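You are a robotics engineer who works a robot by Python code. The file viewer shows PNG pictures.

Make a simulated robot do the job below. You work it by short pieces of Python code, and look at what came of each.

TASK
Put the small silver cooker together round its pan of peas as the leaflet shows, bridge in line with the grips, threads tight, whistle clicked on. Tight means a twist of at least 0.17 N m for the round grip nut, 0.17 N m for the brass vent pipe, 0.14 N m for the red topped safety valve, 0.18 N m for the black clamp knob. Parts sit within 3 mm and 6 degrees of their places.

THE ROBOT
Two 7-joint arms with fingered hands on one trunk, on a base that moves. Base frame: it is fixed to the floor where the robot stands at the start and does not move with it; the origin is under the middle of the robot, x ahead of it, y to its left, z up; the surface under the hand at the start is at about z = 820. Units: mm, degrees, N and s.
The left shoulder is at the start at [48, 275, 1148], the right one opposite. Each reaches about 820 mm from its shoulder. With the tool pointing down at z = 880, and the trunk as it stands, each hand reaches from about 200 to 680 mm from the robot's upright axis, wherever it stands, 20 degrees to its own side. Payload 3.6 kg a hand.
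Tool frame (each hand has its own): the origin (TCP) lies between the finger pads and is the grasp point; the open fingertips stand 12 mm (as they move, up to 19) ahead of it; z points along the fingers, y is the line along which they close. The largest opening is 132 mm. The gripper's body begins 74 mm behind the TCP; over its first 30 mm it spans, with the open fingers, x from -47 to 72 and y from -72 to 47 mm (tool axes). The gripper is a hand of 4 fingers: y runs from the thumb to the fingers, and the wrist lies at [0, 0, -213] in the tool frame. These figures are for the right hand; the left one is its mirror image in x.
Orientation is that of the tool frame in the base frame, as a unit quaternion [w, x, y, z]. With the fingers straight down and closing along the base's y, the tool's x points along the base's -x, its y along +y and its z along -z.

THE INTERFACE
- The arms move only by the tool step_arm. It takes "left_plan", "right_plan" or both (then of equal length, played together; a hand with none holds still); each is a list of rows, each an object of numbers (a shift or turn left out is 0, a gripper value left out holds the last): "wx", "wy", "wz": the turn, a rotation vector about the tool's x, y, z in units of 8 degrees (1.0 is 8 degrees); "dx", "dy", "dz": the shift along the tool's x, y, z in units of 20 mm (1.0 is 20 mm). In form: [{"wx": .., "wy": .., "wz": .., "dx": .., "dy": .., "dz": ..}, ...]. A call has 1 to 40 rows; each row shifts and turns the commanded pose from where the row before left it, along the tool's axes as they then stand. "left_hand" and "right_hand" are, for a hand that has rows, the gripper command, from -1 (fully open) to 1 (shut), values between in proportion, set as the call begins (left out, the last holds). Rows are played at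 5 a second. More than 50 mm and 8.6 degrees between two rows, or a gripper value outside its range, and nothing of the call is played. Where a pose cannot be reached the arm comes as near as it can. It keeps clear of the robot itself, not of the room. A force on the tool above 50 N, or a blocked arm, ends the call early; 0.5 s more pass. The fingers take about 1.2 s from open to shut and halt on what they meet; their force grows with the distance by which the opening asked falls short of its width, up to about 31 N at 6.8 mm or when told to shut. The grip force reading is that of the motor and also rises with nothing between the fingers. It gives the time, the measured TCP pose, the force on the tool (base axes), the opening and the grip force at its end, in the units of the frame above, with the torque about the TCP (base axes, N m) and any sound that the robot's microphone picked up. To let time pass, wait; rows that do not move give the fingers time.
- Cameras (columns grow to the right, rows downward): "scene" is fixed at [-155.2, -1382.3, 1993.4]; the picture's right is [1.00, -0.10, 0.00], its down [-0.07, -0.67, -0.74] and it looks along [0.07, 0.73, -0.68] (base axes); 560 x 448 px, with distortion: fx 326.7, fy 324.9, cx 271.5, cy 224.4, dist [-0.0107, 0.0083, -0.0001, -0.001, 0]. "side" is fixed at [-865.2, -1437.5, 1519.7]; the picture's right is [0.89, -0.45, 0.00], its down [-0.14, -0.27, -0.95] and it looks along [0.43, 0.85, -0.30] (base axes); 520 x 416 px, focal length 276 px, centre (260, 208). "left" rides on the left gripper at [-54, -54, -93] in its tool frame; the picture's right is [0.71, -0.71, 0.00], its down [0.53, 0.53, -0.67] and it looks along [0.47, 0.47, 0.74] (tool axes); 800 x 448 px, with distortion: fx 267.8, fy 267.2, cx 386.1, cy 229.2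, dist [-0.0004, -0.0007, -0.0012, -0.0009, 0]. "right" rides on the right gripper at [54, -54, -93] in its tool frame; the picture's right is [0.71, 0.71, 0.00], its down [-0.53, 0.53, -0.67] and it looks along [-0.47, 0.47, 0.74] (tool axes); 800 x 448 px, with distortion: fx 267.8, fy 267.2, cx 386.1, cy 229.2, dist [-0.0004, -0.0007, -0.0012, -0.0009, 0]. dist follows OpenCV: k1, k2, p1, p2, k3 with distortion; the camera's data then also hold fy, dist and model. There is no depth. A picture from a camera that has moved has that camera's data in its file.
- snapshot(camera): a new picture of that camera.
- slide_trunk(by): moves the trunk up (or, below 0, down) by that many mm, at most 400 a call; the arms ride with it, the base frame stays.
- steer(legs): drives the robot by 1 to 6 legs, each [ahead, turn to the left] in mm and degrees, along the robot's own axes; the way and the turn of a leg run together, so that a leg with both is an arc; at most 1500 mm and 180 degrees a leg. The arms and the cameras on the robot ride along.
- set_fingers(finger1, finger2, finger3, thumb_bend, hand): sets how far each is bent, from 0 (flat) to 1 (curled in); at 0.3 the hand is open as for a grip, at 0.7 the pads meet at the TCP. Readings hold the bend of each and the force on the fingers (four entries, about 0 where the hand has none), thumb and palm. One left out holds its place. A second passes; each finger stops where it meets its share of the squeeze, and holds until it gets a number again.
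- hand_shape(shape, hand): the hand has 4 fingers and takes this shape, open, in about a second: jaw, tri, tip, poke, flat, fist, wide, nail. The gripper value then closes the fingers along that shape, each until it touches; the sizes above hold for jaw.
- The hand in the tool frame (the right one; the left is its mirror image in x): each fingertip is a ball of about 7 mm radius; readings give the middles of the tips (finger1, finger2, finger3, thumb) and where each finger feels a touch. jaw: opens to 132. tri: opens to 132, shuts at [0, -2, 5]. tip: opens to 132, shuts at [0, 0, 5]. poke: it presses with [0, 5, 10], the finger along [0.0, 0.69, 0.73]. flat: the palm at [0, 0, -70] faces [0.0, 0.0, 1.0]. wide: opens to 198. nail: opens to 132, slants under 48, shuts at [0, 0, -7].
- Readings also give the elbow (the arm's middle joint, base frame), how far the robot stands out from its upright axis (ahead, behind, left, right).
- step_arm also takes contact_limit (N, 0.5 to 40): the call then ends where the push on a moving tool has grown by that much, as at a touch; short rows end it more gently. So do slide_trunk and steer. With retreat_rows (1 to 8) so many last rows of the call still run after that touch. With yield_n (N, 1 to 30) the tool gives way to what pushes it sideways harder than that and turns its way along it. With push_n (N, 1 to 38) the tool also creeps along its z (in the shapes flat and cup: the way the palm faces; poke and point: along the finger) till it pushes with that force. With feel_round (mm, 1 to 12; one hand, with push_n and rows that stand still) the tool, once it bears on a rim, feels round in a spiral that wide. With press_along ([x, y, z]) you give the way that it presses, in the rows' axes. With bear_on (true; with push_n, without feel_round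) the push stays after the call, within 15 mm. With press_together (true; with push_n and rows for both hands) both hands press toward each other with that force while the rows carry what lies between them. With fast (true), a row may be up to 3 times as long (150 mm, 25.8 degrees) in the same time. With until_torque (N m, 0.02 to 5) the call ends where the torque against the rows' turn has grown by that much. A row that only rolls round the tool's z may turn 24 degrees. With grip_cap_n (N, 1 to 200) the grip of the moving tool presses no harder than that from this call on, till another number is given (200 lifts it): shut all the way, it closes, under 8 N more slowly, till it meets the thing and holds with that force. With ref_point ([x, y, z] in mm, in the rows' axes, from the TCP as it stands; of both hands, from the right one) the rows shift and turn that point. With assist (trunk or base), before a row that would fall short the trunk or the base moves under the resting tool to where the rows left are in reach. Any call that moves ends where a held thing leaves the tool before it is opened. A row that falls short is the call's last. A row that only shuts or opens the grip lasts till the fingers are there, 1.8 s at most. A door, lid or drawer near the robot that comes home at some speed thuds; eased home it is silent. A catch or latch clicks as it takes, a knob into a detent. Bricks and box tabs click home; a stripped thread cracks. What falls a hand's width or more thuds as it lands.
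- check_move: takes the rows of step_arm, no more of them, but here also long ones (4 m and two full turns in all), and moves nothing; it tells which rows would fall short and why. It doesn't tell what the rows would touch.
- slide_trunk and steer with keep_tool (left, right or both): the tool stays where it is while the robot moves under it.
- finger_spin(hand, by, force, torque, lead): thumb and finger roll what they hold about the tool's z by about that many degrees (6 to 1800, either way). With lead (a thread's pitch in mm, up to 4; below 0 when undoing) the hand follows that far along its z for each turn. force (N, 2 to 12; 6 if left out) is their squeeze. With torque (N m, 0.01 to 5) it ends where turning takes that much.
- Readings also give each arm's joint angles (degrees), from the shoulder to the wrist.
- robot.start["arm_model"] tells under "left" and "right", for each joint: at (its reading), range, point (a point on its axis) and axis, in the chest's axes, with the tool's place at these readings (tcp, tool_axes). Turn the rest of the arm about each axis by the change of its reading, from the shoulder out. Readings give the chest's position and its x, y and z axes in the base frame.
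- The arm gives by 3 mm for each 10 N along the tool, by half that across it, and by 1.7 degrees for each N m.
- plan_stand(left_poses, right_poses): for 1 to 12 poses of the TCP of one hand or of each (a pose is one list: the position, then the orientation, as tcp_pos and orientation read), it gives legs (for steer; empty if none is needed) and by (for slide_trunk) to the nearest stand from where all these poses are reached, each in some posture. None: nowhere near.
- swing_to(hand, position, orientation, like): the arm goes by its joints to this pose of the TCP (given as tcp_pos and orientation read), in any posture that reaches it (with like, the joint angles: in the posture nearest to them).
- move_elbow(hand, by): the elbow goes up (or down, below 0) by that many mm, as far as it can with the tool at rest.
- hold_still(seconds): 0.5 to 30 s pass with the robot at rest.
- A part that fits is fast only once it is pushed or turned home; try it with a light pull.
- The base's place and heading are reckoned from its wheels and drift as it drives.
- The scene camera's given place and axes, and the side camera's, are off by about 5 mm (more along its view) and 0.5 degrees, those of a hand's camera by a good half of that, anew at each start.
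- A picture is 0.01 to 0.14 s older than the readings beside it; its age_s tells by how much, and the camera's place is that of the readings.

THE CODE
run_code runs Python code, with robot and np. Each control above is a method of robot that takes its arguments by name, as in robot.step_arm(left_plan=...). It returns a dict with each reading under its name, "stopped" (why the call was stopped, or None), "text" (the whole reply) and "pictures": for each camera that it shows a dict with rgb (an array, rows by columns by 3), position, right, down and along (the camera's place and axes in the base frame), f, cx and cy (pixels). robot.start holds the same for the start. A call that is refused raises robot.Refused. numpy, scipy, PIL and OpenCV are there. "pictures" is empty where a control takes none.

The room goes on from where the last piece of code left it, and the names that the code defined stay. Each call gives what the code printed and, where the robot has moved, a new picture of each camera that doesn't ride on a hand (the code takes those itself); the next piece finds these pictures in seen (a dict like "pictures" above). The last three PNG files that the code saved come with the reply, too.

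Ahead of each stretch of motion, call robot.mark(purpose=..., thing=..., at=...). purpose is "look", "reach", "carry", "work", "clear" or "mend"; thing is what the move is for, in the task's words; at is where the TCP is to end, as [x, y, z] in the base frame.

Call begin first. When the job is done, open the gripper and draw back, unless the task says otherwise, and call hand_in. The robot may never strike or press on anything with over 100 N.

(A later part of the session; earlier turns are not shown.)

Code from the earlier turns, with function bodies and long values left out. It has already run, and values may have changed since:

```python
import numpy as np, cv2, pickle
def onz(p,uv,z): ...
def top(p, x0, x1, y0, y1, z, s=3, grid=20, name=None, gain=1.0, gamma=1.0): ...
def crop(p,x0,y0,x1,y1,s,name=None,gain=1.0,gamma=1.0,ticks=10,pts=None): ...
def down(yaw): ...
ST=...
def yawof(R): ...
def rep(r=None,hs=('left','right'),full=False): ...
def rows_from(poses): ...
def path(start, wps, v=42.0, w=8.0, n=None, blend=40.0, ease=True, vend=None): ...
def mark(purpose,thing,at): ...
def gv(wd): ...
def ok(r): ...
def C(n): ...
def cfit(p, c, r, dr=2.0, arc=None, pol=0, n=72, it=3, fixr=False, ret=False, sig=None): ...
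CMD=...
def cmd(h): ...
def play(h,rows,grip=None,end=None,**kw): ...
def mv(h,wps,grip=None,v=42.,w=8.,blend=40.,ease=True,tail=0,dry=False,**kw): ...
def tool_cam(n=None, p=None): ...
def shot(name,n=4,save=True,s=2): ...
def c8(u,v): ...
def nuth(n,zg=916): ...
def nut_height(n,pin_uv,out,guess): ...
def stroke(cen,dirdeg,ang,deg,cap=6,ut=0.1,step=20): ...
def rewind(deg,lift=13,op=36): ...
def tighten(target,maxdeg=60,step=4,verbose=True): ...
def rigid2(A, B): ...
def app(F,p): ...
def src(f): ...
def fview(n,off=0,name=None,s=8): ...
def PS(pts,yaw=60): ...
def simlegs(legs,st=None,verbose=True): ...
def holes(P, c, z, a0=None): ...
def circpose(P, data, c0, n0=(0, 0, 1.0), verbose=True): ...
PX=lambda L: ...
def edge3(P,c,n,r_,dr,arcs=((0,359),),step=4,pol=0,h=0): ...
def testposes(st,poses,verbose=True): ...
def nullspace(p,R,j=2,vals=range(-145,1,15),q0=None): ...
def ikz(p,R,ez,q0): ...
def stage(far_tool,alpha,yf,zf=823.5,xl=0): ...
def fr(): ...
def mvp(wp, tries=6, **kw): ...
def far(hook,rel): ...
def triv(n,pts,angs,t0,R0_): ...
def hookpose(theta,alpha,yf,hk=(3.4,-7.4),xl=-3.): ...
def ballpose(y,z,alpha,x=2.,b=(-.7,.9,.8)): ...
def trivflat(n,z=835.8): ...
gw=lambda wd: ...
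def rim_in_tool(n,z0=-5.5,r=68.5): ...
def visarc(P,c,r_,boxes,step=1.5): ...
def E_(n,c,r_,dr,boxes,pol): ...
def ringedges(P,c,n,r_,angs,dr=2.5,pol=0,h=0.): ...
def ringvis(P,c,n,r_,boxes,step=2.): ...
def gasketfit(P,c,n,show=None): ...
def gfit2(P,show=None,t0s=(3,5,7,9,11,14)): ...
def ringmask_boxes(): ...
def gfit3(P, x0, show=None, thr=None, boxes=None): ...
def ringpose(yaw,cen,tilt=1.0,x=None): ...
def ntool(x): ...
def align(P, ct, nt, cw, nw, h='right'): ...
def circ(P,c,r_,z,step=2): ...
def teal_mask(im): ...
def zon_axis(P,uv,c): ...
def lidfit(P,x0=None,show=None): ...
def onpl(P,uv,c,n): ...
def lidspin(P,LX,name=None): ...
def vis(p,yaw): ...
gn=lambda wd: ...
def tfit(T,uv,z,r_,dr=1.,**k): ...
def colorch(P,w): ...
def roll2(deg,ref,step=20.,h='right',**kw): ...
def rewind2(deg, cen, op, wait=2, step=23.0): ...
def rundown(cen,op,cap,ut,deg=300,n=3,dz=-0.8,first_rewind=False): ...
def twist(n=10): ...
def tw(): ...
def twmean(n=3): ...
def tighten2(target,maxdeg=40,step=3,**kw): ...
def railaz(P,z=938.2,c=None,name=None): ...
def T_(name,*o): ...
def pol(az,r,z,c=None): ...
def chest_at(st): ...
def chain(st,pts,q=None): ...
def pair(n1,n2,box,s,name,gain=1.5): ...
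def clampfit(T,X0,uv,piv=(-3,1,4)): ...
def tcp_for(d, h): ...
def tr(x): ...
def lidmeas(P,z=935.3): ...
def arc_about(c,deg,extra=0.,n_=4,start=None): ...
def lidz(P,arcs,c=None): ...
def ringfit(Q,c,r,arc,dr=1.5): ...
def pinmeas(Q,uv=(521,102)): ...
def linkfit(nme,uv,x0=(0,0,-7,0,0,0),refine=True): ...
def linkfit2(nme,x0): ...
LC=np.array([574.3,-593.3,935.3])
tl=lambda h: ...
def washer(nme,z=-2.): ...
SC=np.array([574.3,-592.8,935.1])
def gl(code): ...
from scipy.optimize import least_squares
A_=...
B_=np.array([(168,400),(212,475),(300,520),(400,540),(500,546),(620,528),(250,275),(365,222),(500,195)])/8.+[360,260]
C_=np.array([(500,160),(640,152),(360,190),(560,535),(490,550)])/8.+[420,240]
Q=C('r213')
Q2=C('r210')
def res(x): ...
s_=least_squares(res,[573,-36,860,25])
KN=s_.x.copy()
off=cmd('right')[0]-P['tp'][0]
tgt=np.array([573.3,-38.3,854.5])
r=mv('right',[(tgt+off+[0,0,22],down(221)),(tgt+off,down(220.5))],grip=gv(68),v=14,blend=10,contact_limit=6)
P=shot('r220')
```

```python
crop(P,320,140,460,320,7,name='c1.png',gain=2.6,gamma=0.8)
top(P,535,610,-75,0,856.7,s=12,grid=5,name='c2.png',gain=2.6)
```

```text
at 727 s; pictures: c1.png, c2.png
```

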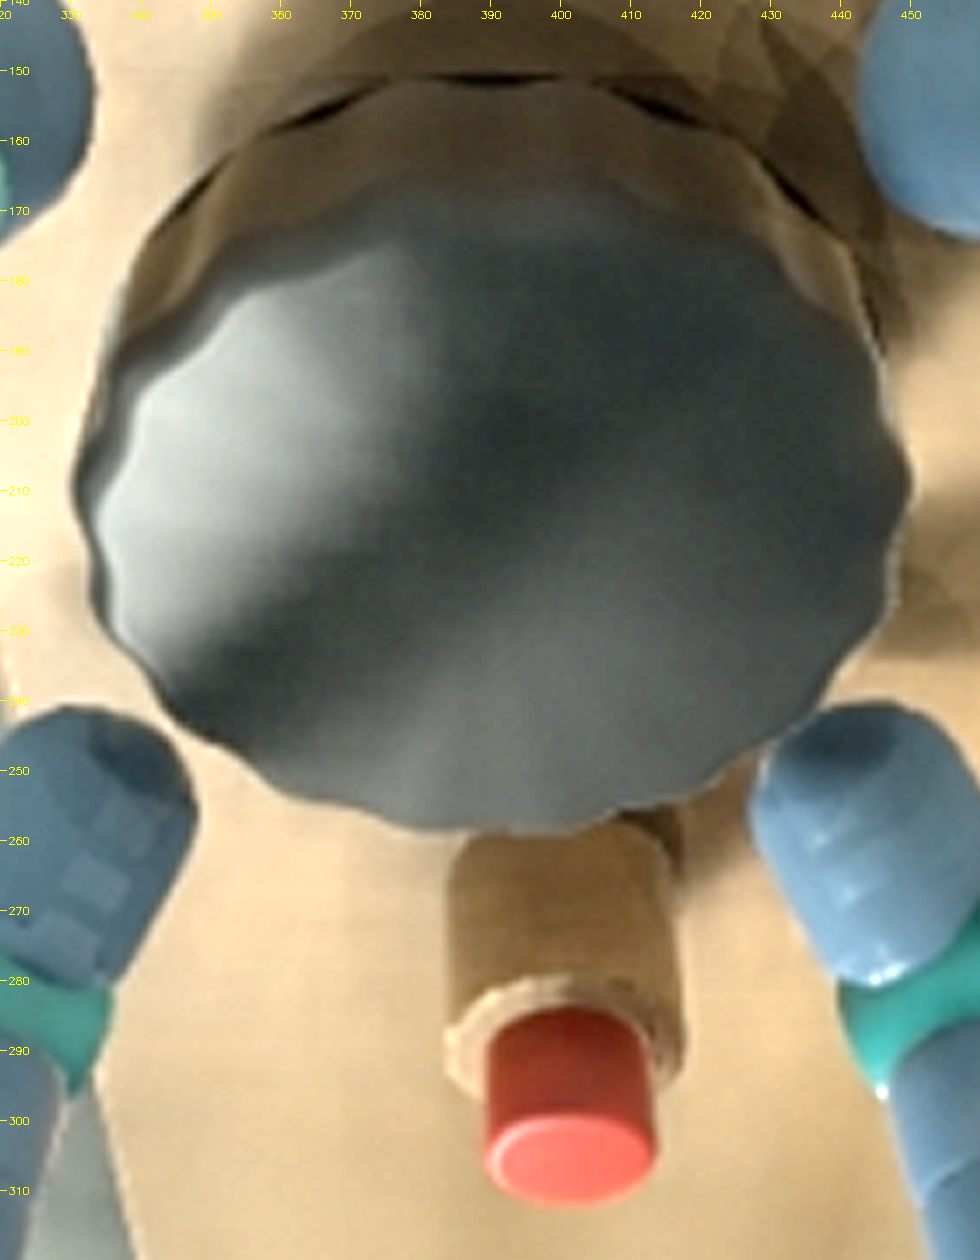

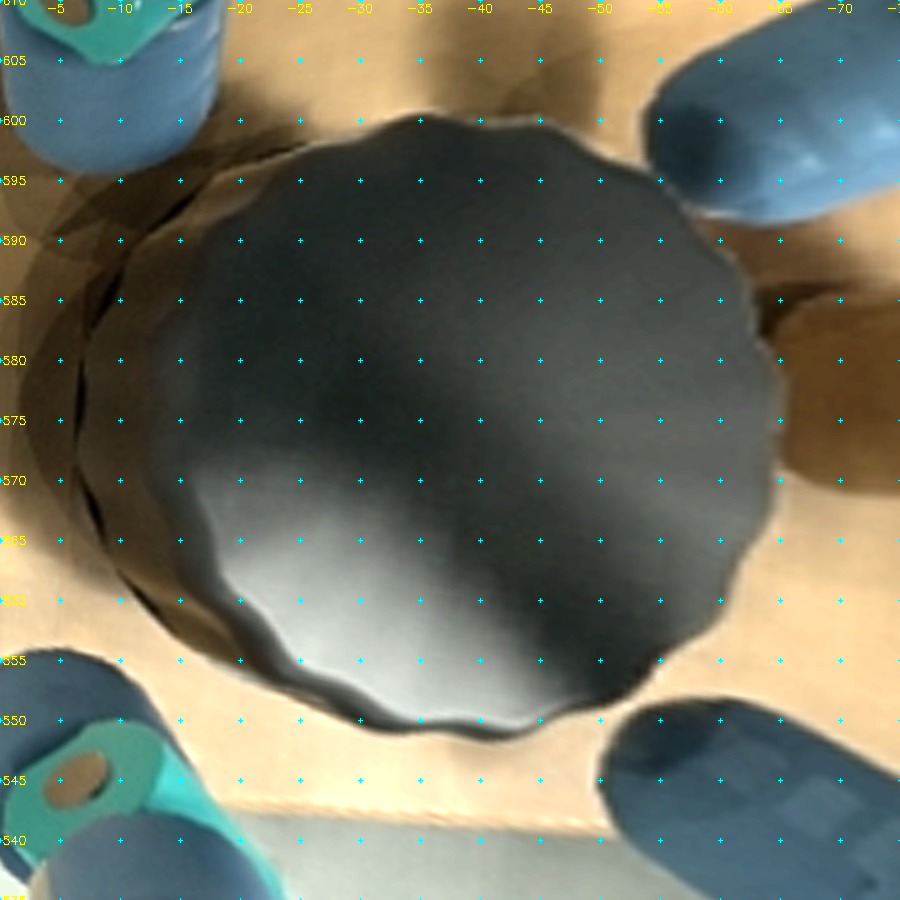

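```python
p,R=cmd('right'); d=np.array([0.8,1.9,0.3]); dt=R.T@d
r=play('right',[dict(dx=float(dt[0]/20),dy=float(dt[1]/20),dz=float(dt[2]/20))]+[dict(dx=0.)]*4,1,(p+d,R),grip_cap_n=14); rep(r,'right'); print(ST['right_fingertips'])
P=shot('r221'); print(P['tp'][0])
```

```text
stopped: None t 728.5
right p [573.5 -38.5 854.9] yaw -139.3 z [0.002, 0.005, -1.0] F [0.1, 0.2, 0.6] T [-0.02, -0.01, -0.02] w 48.5 g 14.1 jaw ff [12.1, 12.2, 11.9, 0.2, 12.9, 0.0] q [64.2, 64.6, -67.9, 122.8, -99.9, 84.0, -32.1]
   left_mean force : [-0.04, 0.11, -0.16]
   right_mean force : [0.05, -0.02, 0.13]
   right_touch : [[26.9, 0.5, 4.9], [-0.5, 25.7, 4.8], [-25.9, 0.0, 5.3], [0.2, -25.6, 4.6]]
   right joints allow a turn about the tool's z of : [210.0, -140.0]
[[31.0, -0.1, 5.0], [-0.6, 30.0, 4.9], [-30.0, 0.8, 4.2], [0.3, -30.3, 4.9]]
[573.61 -38.55 853.95]
at 728 s; pictures: scene, side, r221.png
```

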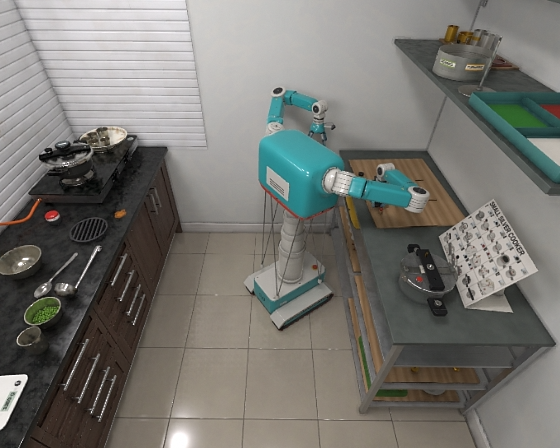

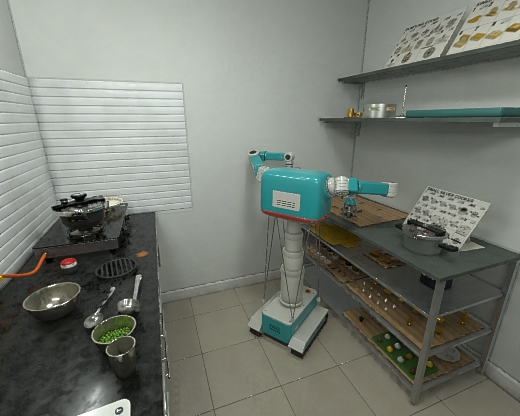

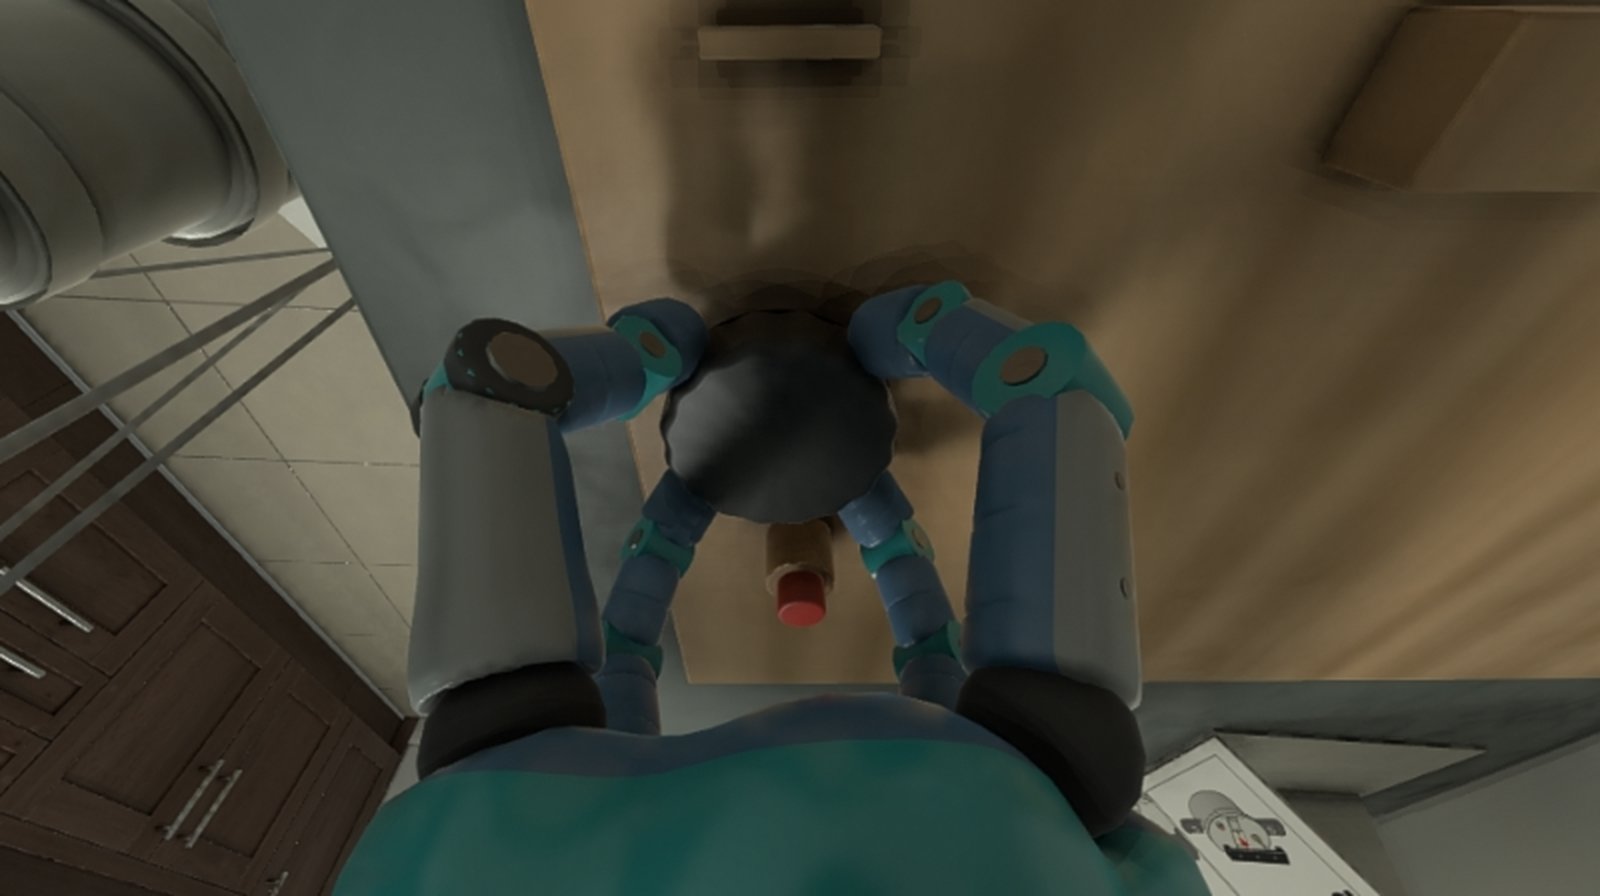

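```python
p,R=cmd('right')
tgt=np.array([574.1,-593.0,1014.])
mark('carry','black clamp knob',tgt.tolist())
wa=[(p+[0,0,24],R)]
pa=path((p,R),wa,v=9,ease=False)
wps=[(p+[2,-5,70],down(221)),(np.array([600,-170,990.]),down(224)),(np.array([612,-400,1030.]),down(228)),(tgt+[6,40,14],down(230)),(tgt+[0,0,2],down(230))]
r=mv('right',wa,v=9,ease=False,dry=True)
pb=path(wa[-1],wps,v=36,blend=30)
print(len(pa),len(pb))
```

```text
3 rows every row is in reach
right fingertips at the last pose, as now bent (base frame): [[597.0, -19.0, 873.0], [593.0, -62.0, 873.0], [550.0, -59.0, 872.0], [554.0, -17.0, 873.0]]
4 20
at 728 s; pictures: scene, side
```

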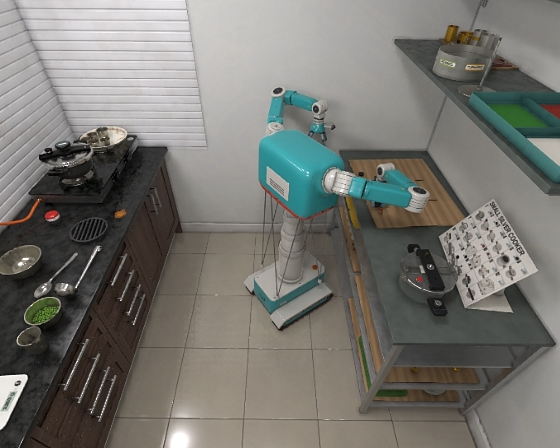

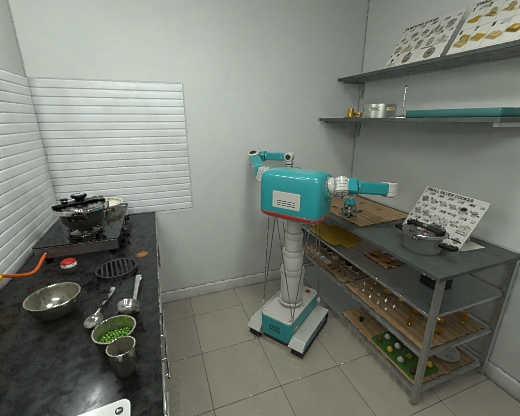

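```python
rows=rows_from(list(pa)+list(pb[1:]))
ck=robot.check_move(right_plan=rows); print(ck['text'][:200])
assert ok(ck)
r=play('right',rows,None,wps[-1]); rep(r,'right'); print(ST['right_fingertips'],ST.get('right_touch'))
P=shot('r222'); print(P['tp'][0])
```

```text
every row is in reach
right fingertips at the last pose, as now bent (base frame): [[595.0, -571.0, 1007.0], [598.0, -614.0, 1006.0], [555.0, -618.0, 1006.0], [552.0, -575.0, 1006.0]]
stopped: None t 733.4
right p [ 573.8 -594.9 1011.3] yaw -130.4 z [-0.002, 0.004, -1.0] F [-0.5, 0.4, -0.6] T [0.0, -0.04, -0.01] w 48.5 g 14.3 jaw ff [12.9, 12.4, 11.5, 0.1, 12.1, 0.1] q [63.9, 138.6, -91.4, 87.1, -58.7, 76.8, -154.5]
   right_touch : [[27.1, 0.5, 5.5], [-0.1, 25.9, 5.4], [-25.9, -0.6, 5.8], [0.2, -26.3, 5.4]]
   right joints allow a turn about the tool's z of : [360.0, -20.0]
[[29.7, -0.1, 5.2], [-0.6, 30.0, 4.9], [-30.0, 0.8, 4.2], [0.3, -30.3, 4.9]] [[27.1, 0.5, 5.5], [-0.1, 25.9, 5.4], [-25.9, -0.6, 5.8], [0.2, -26.3, 5.4]]
[ 573.04 -594.94 1011.04]
at 733 s; pictures: scene, side, r222.png
```

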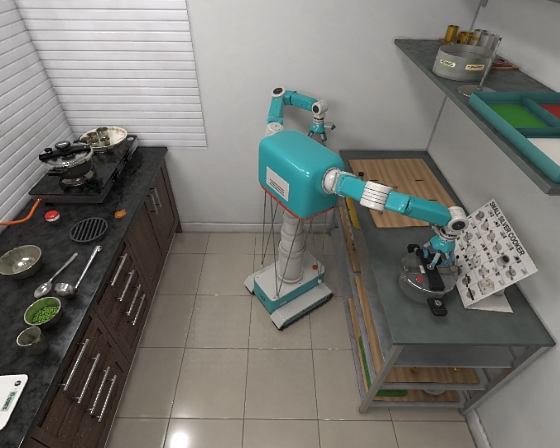

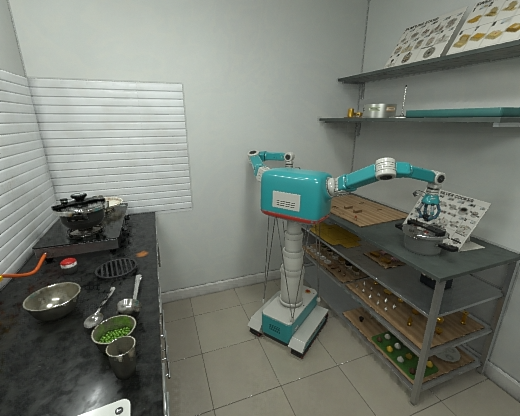

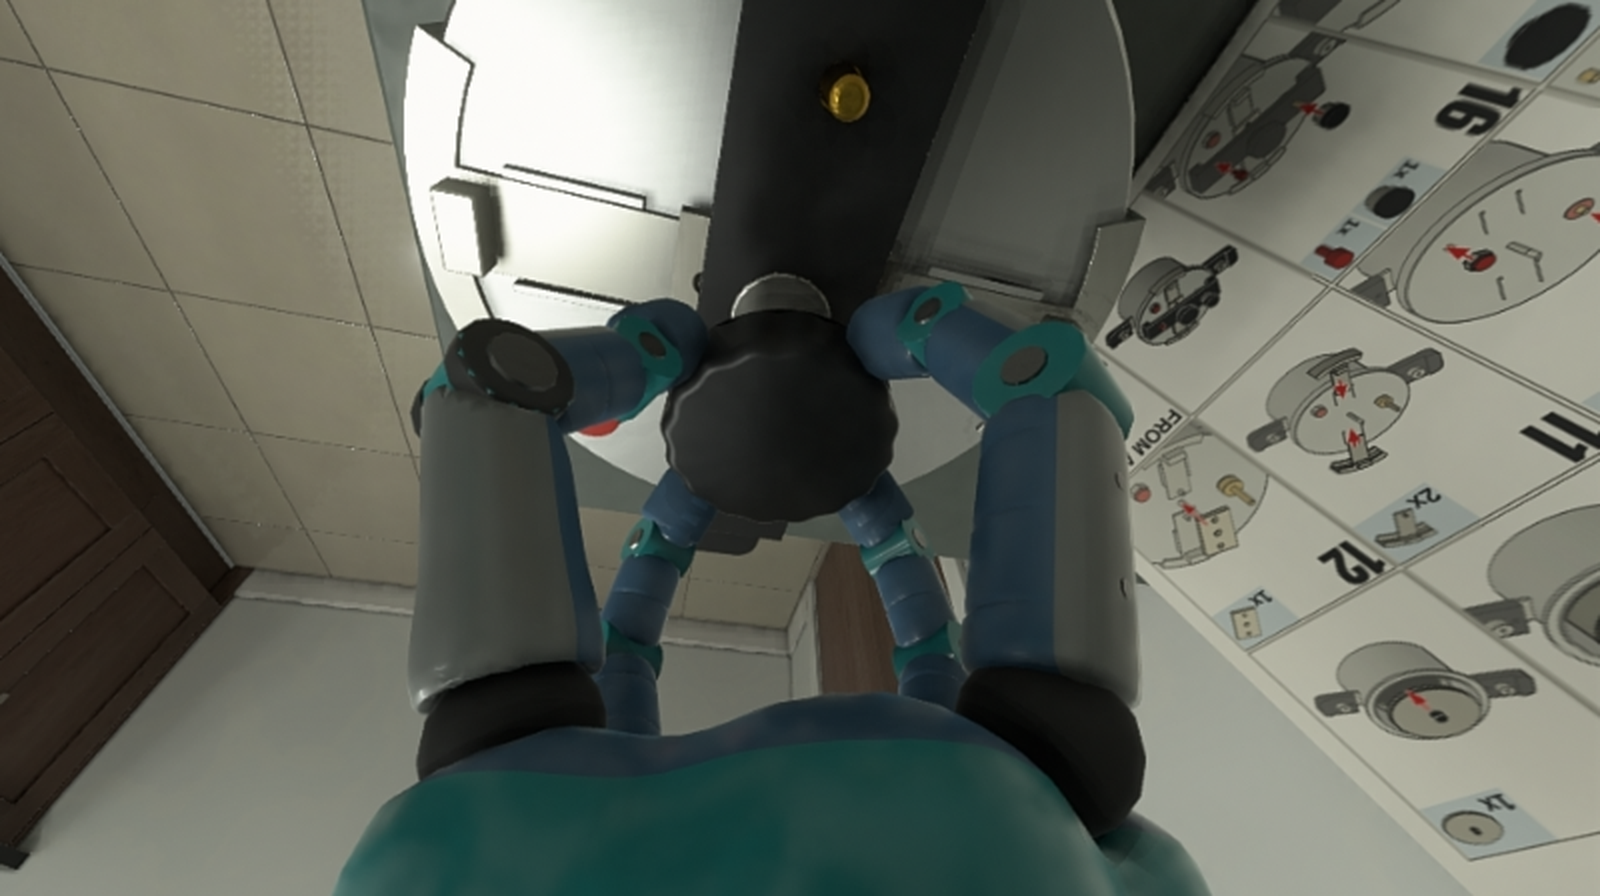

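```python
print(LC,SC)
for arcs in ([(20,50),(110,135),(165,185)],):
    try: print(lidz(P,arcs,np.array([574.1,-593,935.1])))
    except Exception as e: print('e',e)
top(P,450,700,-720,-470,935.1,s=4,grid=20,name='c1.png')
print('washer',cfit(P,np.array([574.1,-593,959.8]),14.5,dr=1.5,arc=(45,145),fixr=True))
Q=tool_cam('r222'); Q1=tool_cam('r221')
crop(P,540,0,790,200,5,name='c2.png',gain=1.6)
top(P,540,610,-620,-520,959.8,s=10,grid=5,name='c3.png',gain=2.0)
```

```text
[ 574.3 -593.3  935.3] [ 574.3 -592.8  935.1]
e linspace() got multiple values for argument 'endpoint'
washer {'c': array([ 574.08, -592.04,  959.8 ]), 'r': 14.5, 'med': 0.08484452821922606, 'n': 72, 'uv': array([390.01, 160.18])}
at 733 s; pictures: c1.png, c2.png, c3.png
```

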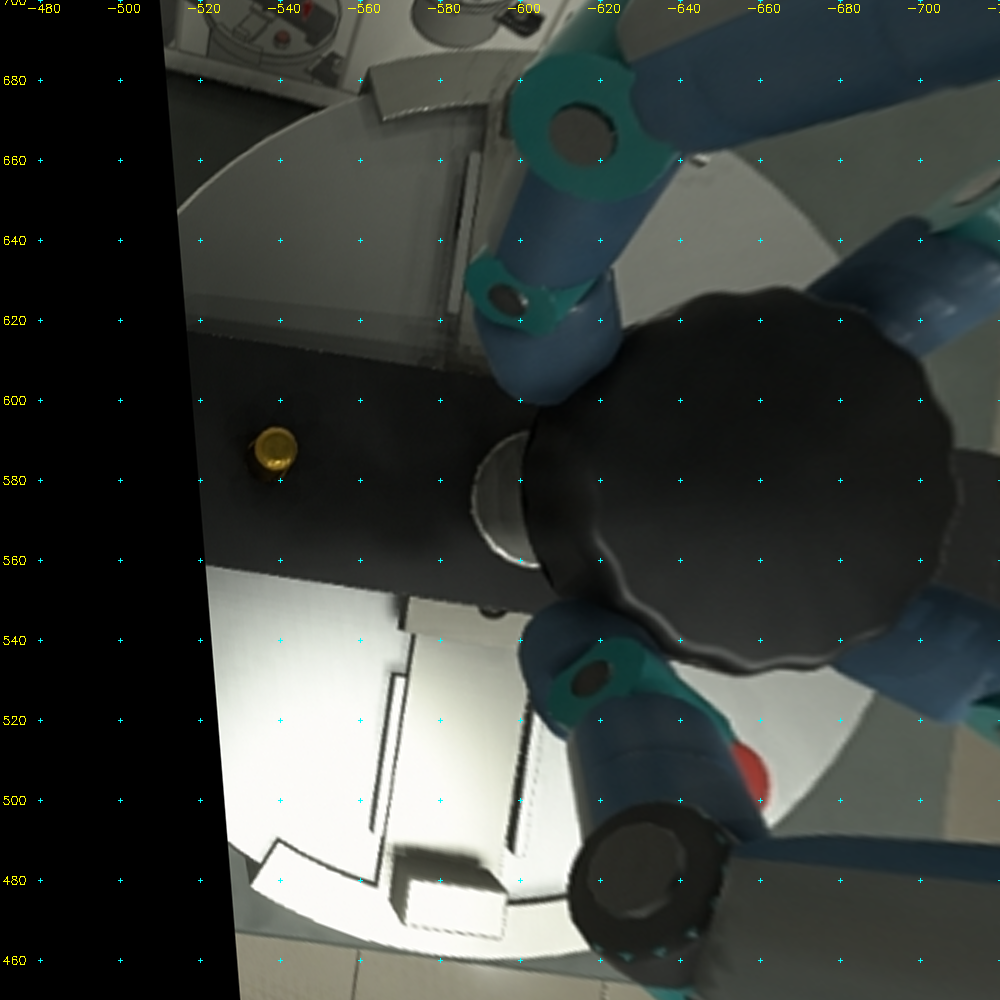

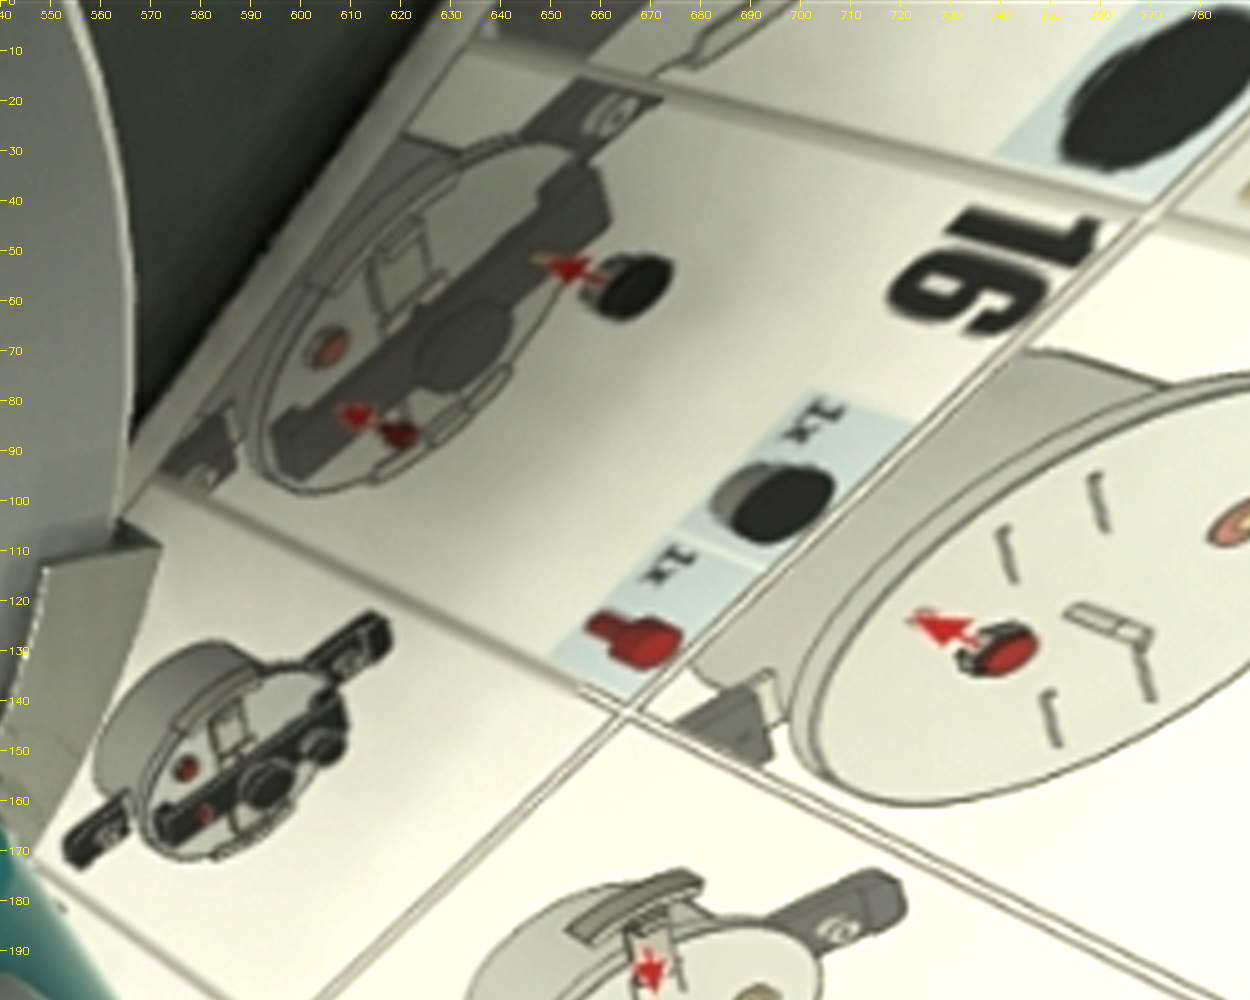

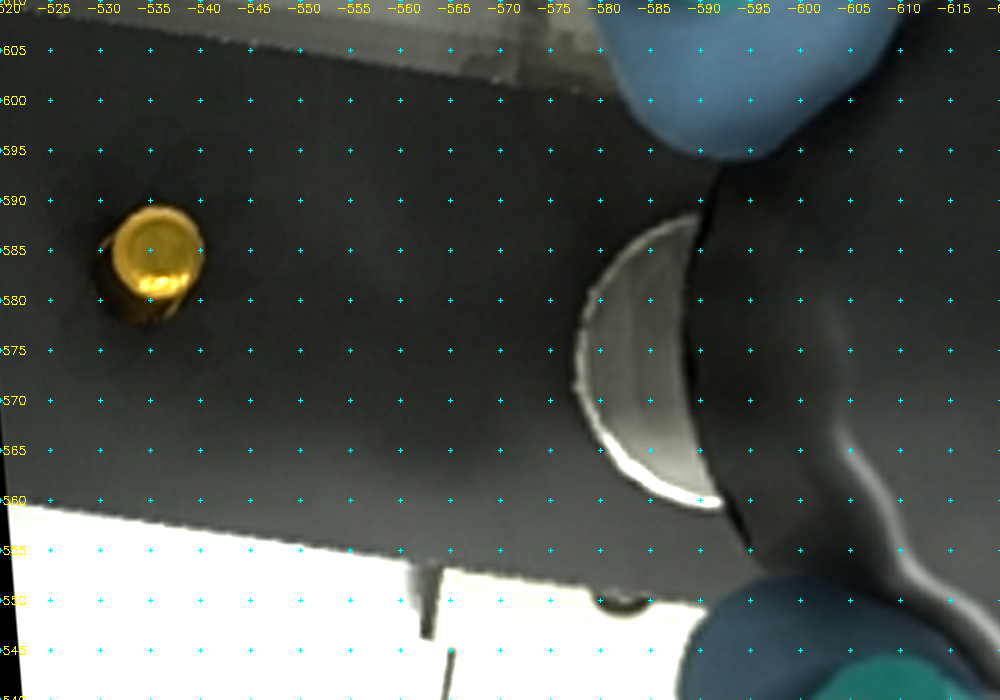

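```python
def ringfit(P,c,r,arcs,dr=2.0,free=(0,1,2),pol=0):
    uvs=[]
    for a in arcs:
        o=cfit(P,np.array(c,float),r,dr=dr,arc=a,fixr=True,ret=True,it=1,pol=pol)
        uvs.append(o)
    return uvs
o=cfit(P,np.array([574.1,-593,935.1]),107.15,dr=2,arc=(18,40),fixr=True,ret=True,it=1); print(o.keys() if isinstance(o,dict) else type(o))
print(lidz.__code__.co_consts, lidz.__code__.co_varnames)
```

```text
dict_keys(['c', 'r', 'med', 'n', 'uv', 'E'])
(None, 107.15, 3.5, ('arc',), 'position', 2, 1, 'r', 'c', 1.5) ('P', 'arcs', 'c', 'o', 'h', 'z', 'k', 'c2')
at 733 s; pictures: none, as the robot has not moved
```

```python
arcs=np.r_[np.linspace(18,42,20),np.linspace(305,322,15),np.linspace(224,240,15),np.linspace(143.5,147,4)]
for z in (934.1,935.1,936.1):
    print(z,cfit(P,np.array([574.1,-593,z]),107.15,dr=2,arc=arcs))
# knob in hand
tp,tR=P['tp']
for z in (tp[2]+2.7,):
    print('knob',cfit(P,np.array([tp[0],tp[1],z]),25.8,dr=1.5,arc=np.r_[np.linspace(180,215,20),np.linspace(335,375,20),np.linspace(235,250,8),np.linspace(295,310,8)]))
top(P,540,610,-630,-560,tp[2]+2.7,s=12,grid=5,name='c3.png',gain=2.0)
```

```text
934.1 {'c': array([ 573.75, -592.28,  934.1 ]), 'r': 107.8645752180683, 'med': 0.0892106045210852, 'n': 53, 'uv': array([389.12, 142.18])}
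935.1 {'c': array([ 573.71, -591.84,  935.1 ]), 'r': 107.234485357831, 'med': 0.08828622565580702, 'n': 53, 'uv': array([389.12, 142.18])}
936.1 {'c': array([ 573.67, -591.4 ,  936.1 ]), 'r': 106.60179847990297, 'med': 0.08100402958834252, 'n': 53, 'uv': array([389.13, 142.19])}
knob {'c': array([ 573.69, -594.79, 1013.74]), 'r': 25.9239011503531, 'med': 0.2729099542560327, 'n': 45, 'uv': array([389.69, 222.41])}
at 733 s; pictures: c3.png
```

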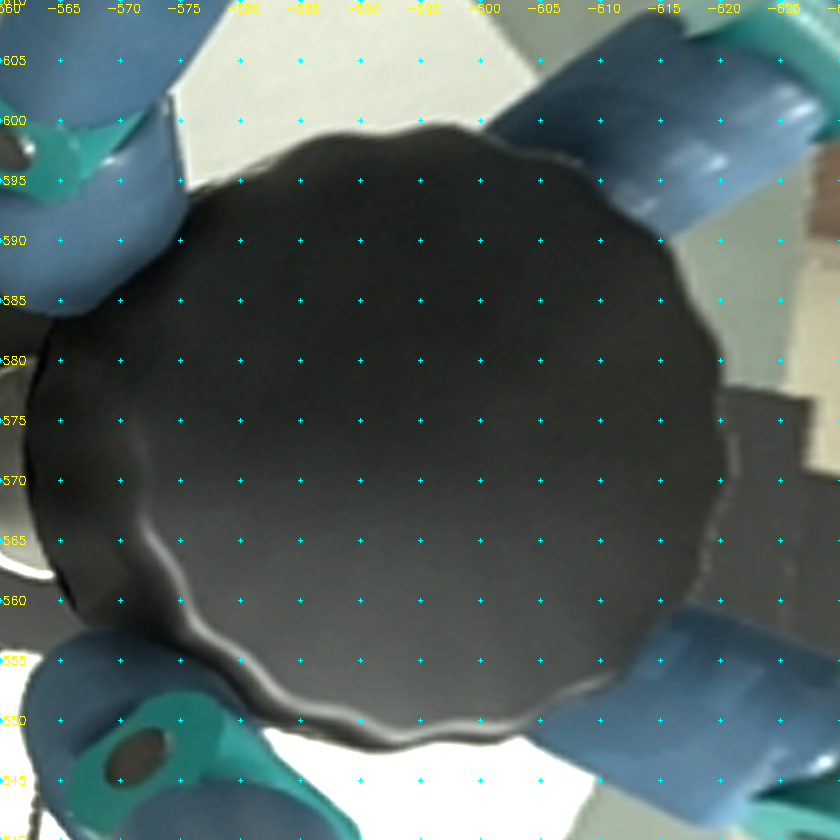

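```python
p,R=cmd('right')
mark('carry','black clamp knob',[573.3,-592,999])
r=mv('right',[(p+[0.1,2.9,-12],R)],v=6,contact_limit=4); rep(r,'right')
P=shot('r223'); tp,tR=P['tp']; print(tp)
def knobmeas(P,zk=2.7,c=(573.8,-592.0)):
    tp,tR=P['tp']; a0=yawof(tR)-230
    k=cfit(P,np.array([tp[0],tp[1],tp[2]+zk]),25.8,dr=1.5,arc=a0+np.r_[np.linspace(180,215,20),np.linspace(335,375,20),np.linspace(235,250,8),np.linspace(295,310,8)])
    return k
print(knobmeas(P))
top(P,450,700,-720,-470,935.1,s=4,grid=20,name='c1.png')
print(cfit(P,np.array([573.8,-592,935.1]),107.15,dr=2,arc=np.r_[np.linspace(18,38,20),np.linspace(310,322,15),np.linspace(224,235,15)]))
```

```text
-> off target by [ 0.6 -1.9 -3.9] [ 0.1   0.05 -0.2 ]
stopped: None t 734.7
right p [ 574.8 -592.  1000.1] yaw -130.2 z [-0.001, 0.002, -1.0] F [1.0, -0.3, -0.3] T [0.0, -0.02, 0.01] w 48.2 g 14.3 jaw ff [12.8, 12.3, 11.7, 0.0, 12.3, 0.0] q [63.8, 138.2, -92.7, 88.3, -58.9, 74.7, -153.7]
   right_touch : [[27.1, -0.3, 5.2], [0.2, 25.4, 6.3], [-26.3, -0.2, 5.4], [0.1, -25.8, 4.7]]
   right joints allow a turn about the tool's z of : [360.0, -20.0]
[ 574.12 -591.22 1000.14]
{'c': array([ 574.69, -590.64, 1002.84]), 'r': 25.950967680636513, 'med': 0.3252298993972875, 'n': 44, 'uv': array([389.59, 221.69])}
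{'c': array([ 573.53, -591.47,  935.1 ]), 'r': 107.24958214683632, 'med': 0.08177653392120732, 'n': 50, 'uv': array([386.89, 154.11])}
at 735 s; pictures: scene, side, r223.png, c1.png
```

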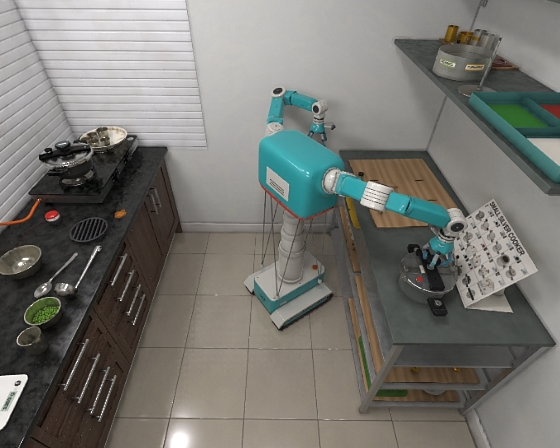

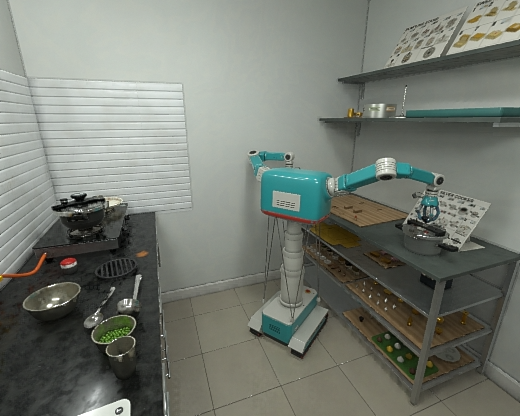

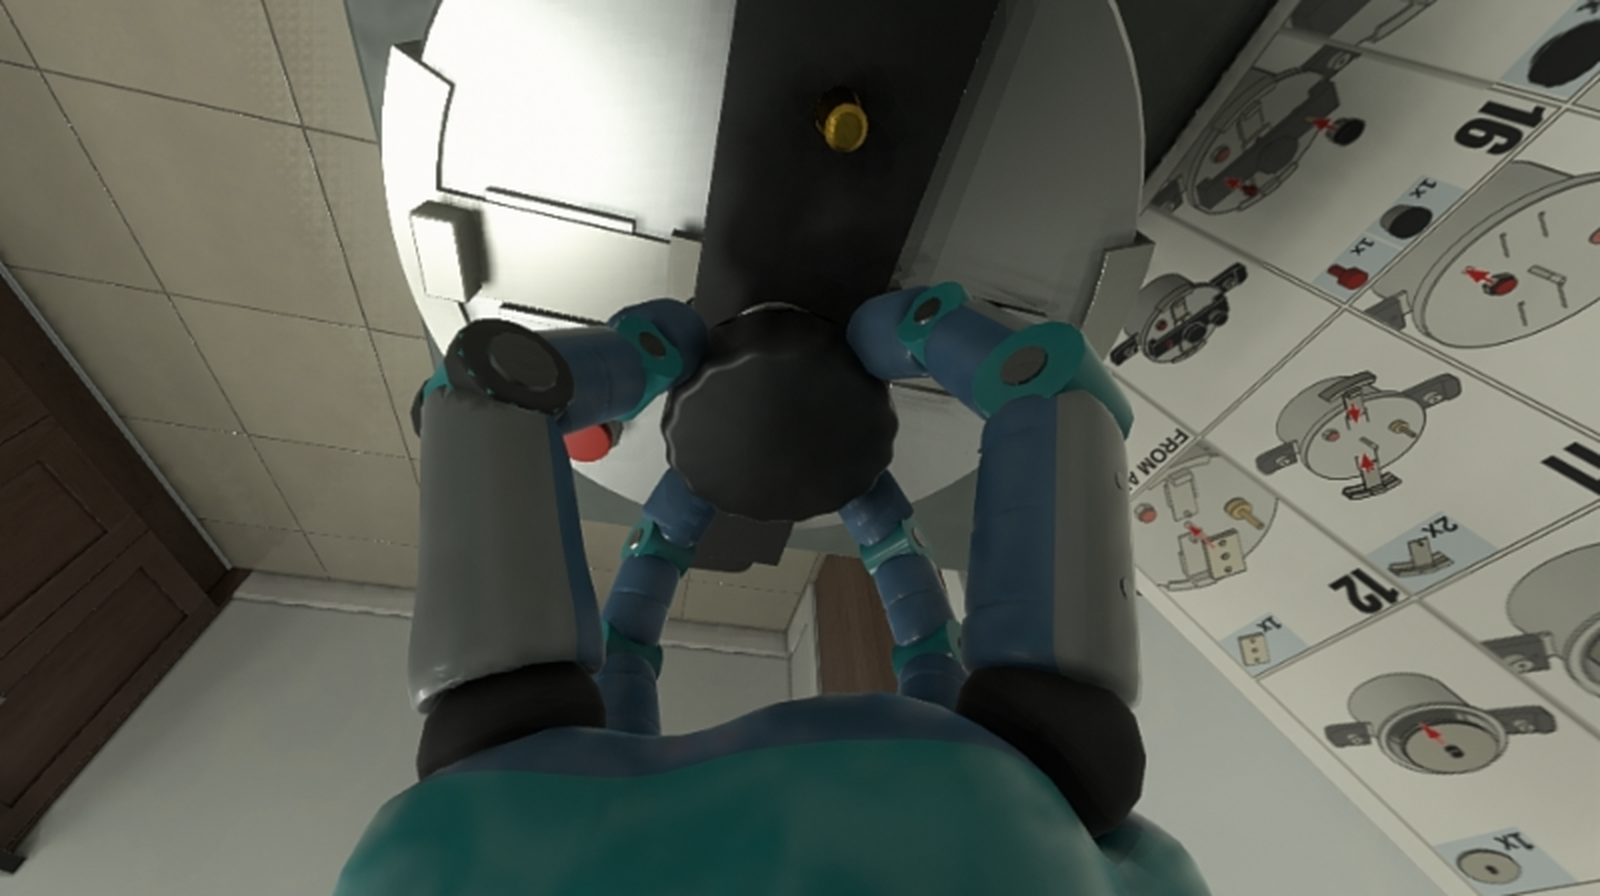

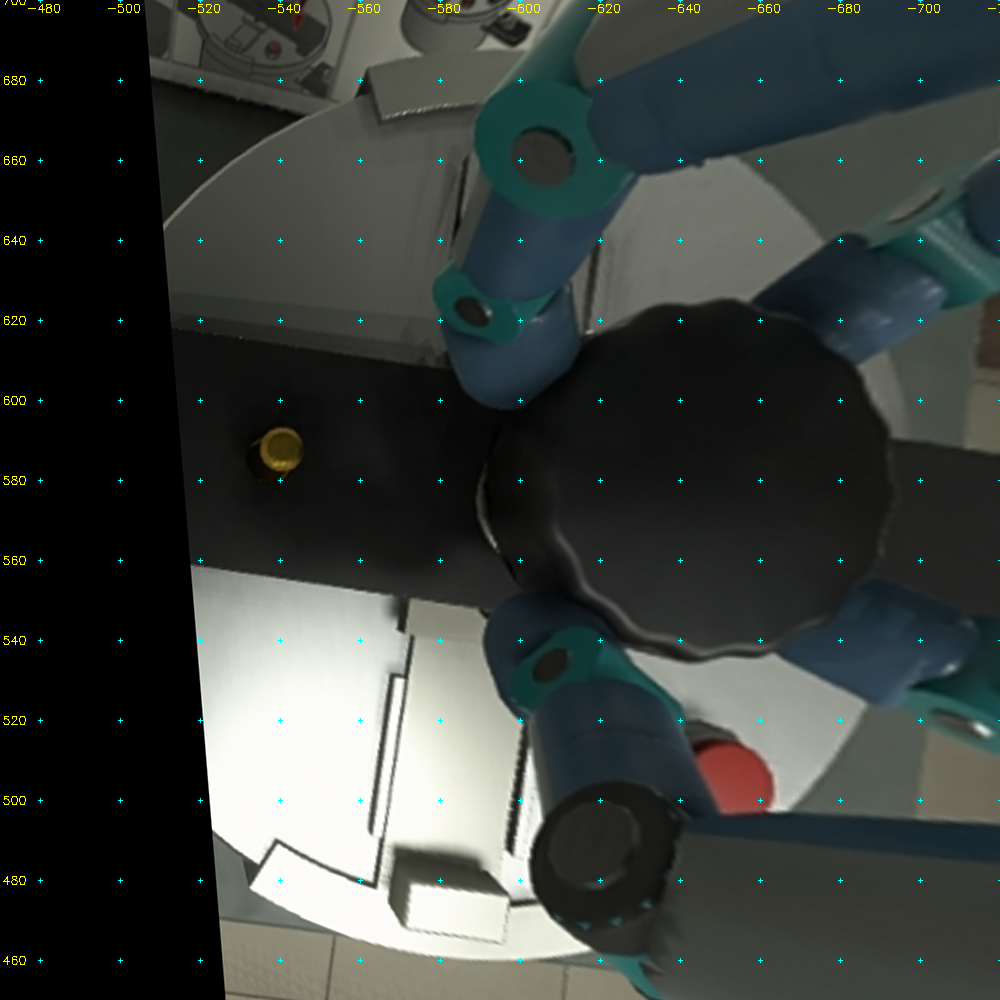

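```python
p,R=cmd('right')
mark('carry','black clamp knob',[573.2,-591.7,990])
r=mv('right',[(p+[-0.9,-0.6,-3],R),(p+[-0.9,-0.6,-17],R)],v=2.5,blend=2,ease=False,contact_limit=3); rep(r,'right')
P=shot('r224',save=False); tp,tR=P['tp']; print(tp, cmd('right')[0])
print(knobmeas(P))
print(cfit(P,np.array([573.8,-592,935.1]),107.15,dr=2,arc=np.r_[np.linspace(18,38,20),np.linspace(308,318,15),np.linspace(226,235,15)]))
```

```text
-> off target by [ 1.9 -1.3  1.4] [ 0.15 -0.06 -0.2 ]
stopped: stopped in row 7 (right hand): the force on the tool changed by as much as was asked; the commanded pose now lies on the row's line, as far along as the tool got t 736.5
right p [ 575.2 -592.   988.4] yaw -130.2 z [0.001, 0.003, -1.0] F [-0.9, -0.8, 1.1] T [0.0, -0.01, 0.0] w 48.2 g 13.7 jaw ff [12.8, 12.9, 12.2, 0.0, 12.5, 0.0] q [63.8, 137.7, -94.7, 88.9, -58.8, 72.4, -153.8]
   right_touch : [[27.7, 0.1, 5.2], [0.2, 25.1, 6.0], [-25.9, 0.3, 4.6], [-0.7, -26.6, 5.7]]
   right joints allow a turn about the tool's z of : [360.0, -20.0]
   stopped in row 7 (right hand) : the force on the tool changed by as much as was asked; the commanded pose now lies on the row's line, as far along as the tool got
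[ 574.28 -591.72  988.14] [ 573.88 -592.5   987.58]
{'c': array([ 574.79, -591.98,  990.84]), 'r': 25.865196402273657, 'med': 0.3409343207375919, 'n': 45, 'uv': array([389.3 , 223.11])}
{'c': array([ 574.75, -591.11,  935.1 ]), 'r': 107.5685973791145, 'med': 0.08189823994635503, 'n': 49, 'uv': array([388.57, 162.  ])}
at 736 s; pictures: scene, side
```

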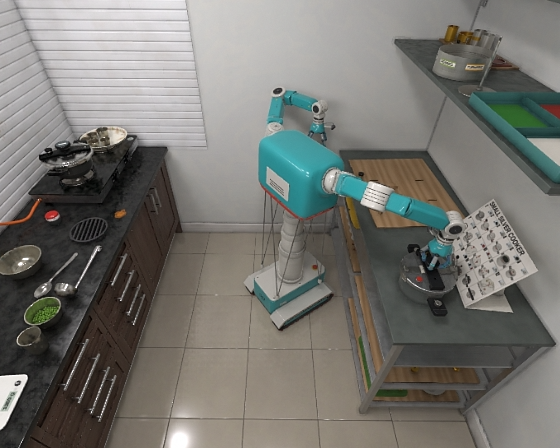

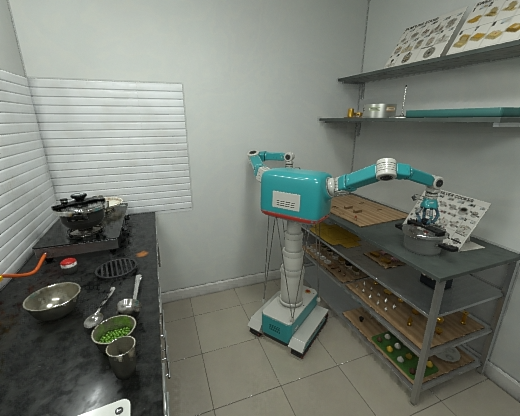

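```python
ref=tR.T@np.array([0.5,0.1,0]); ref[2]=0; print(ref)
mark('work','black clamp knob',[574.3,-591.7,987])
r=roll2(315,ref,push_n=2,until_torque=0.1); CMD.pop('right',None); rep(r,'right')
print([l for l in r['text'].split('\n') if 'sound' in l or 'hear' in l])
P=shot('r225'); tp,tR=P['tp']; print(tp, cmd('right')[0])
print(knobmeas(P))
```

```text
[0.4  0.32 0.  ]
stopped: None t 740.4
right p [ 573.6 -592.8  987.2] yaw -85.2 z [0.004, -0.001, -1.0] F [0.9, -2.1, 2.3] T [0.01, -0.02, 0.02] w 48.2 g 13.7 jaw ff [12.4, 13.0, 12.3, 0.1, 12.1, 0.0] q [-11.4, 143.3, -70.5, 88.4, 1.7, 53.2, 123.6]
   right_touch : [[26.6, 0.5, 4.9], [0.0, 26.1, 6.0], [-25.3, 0.5, 5.0], [0.4, -25.9, 5.0]]
   right joints allow a turn about the tool's z of : [60.0, -330.0]
[]
[ 574.08 -592.5   987.04] [ 574.04 -592.5   986.17]
{'c': array([ 574.31, -592.21,  989.74]), 'r': 25.864557929718703, 'med': 0.32612342761251334, 'n': 54, 'uv': array([389.05, 222.61])}
at 740 s; pictures: scene, side, r225.png
```

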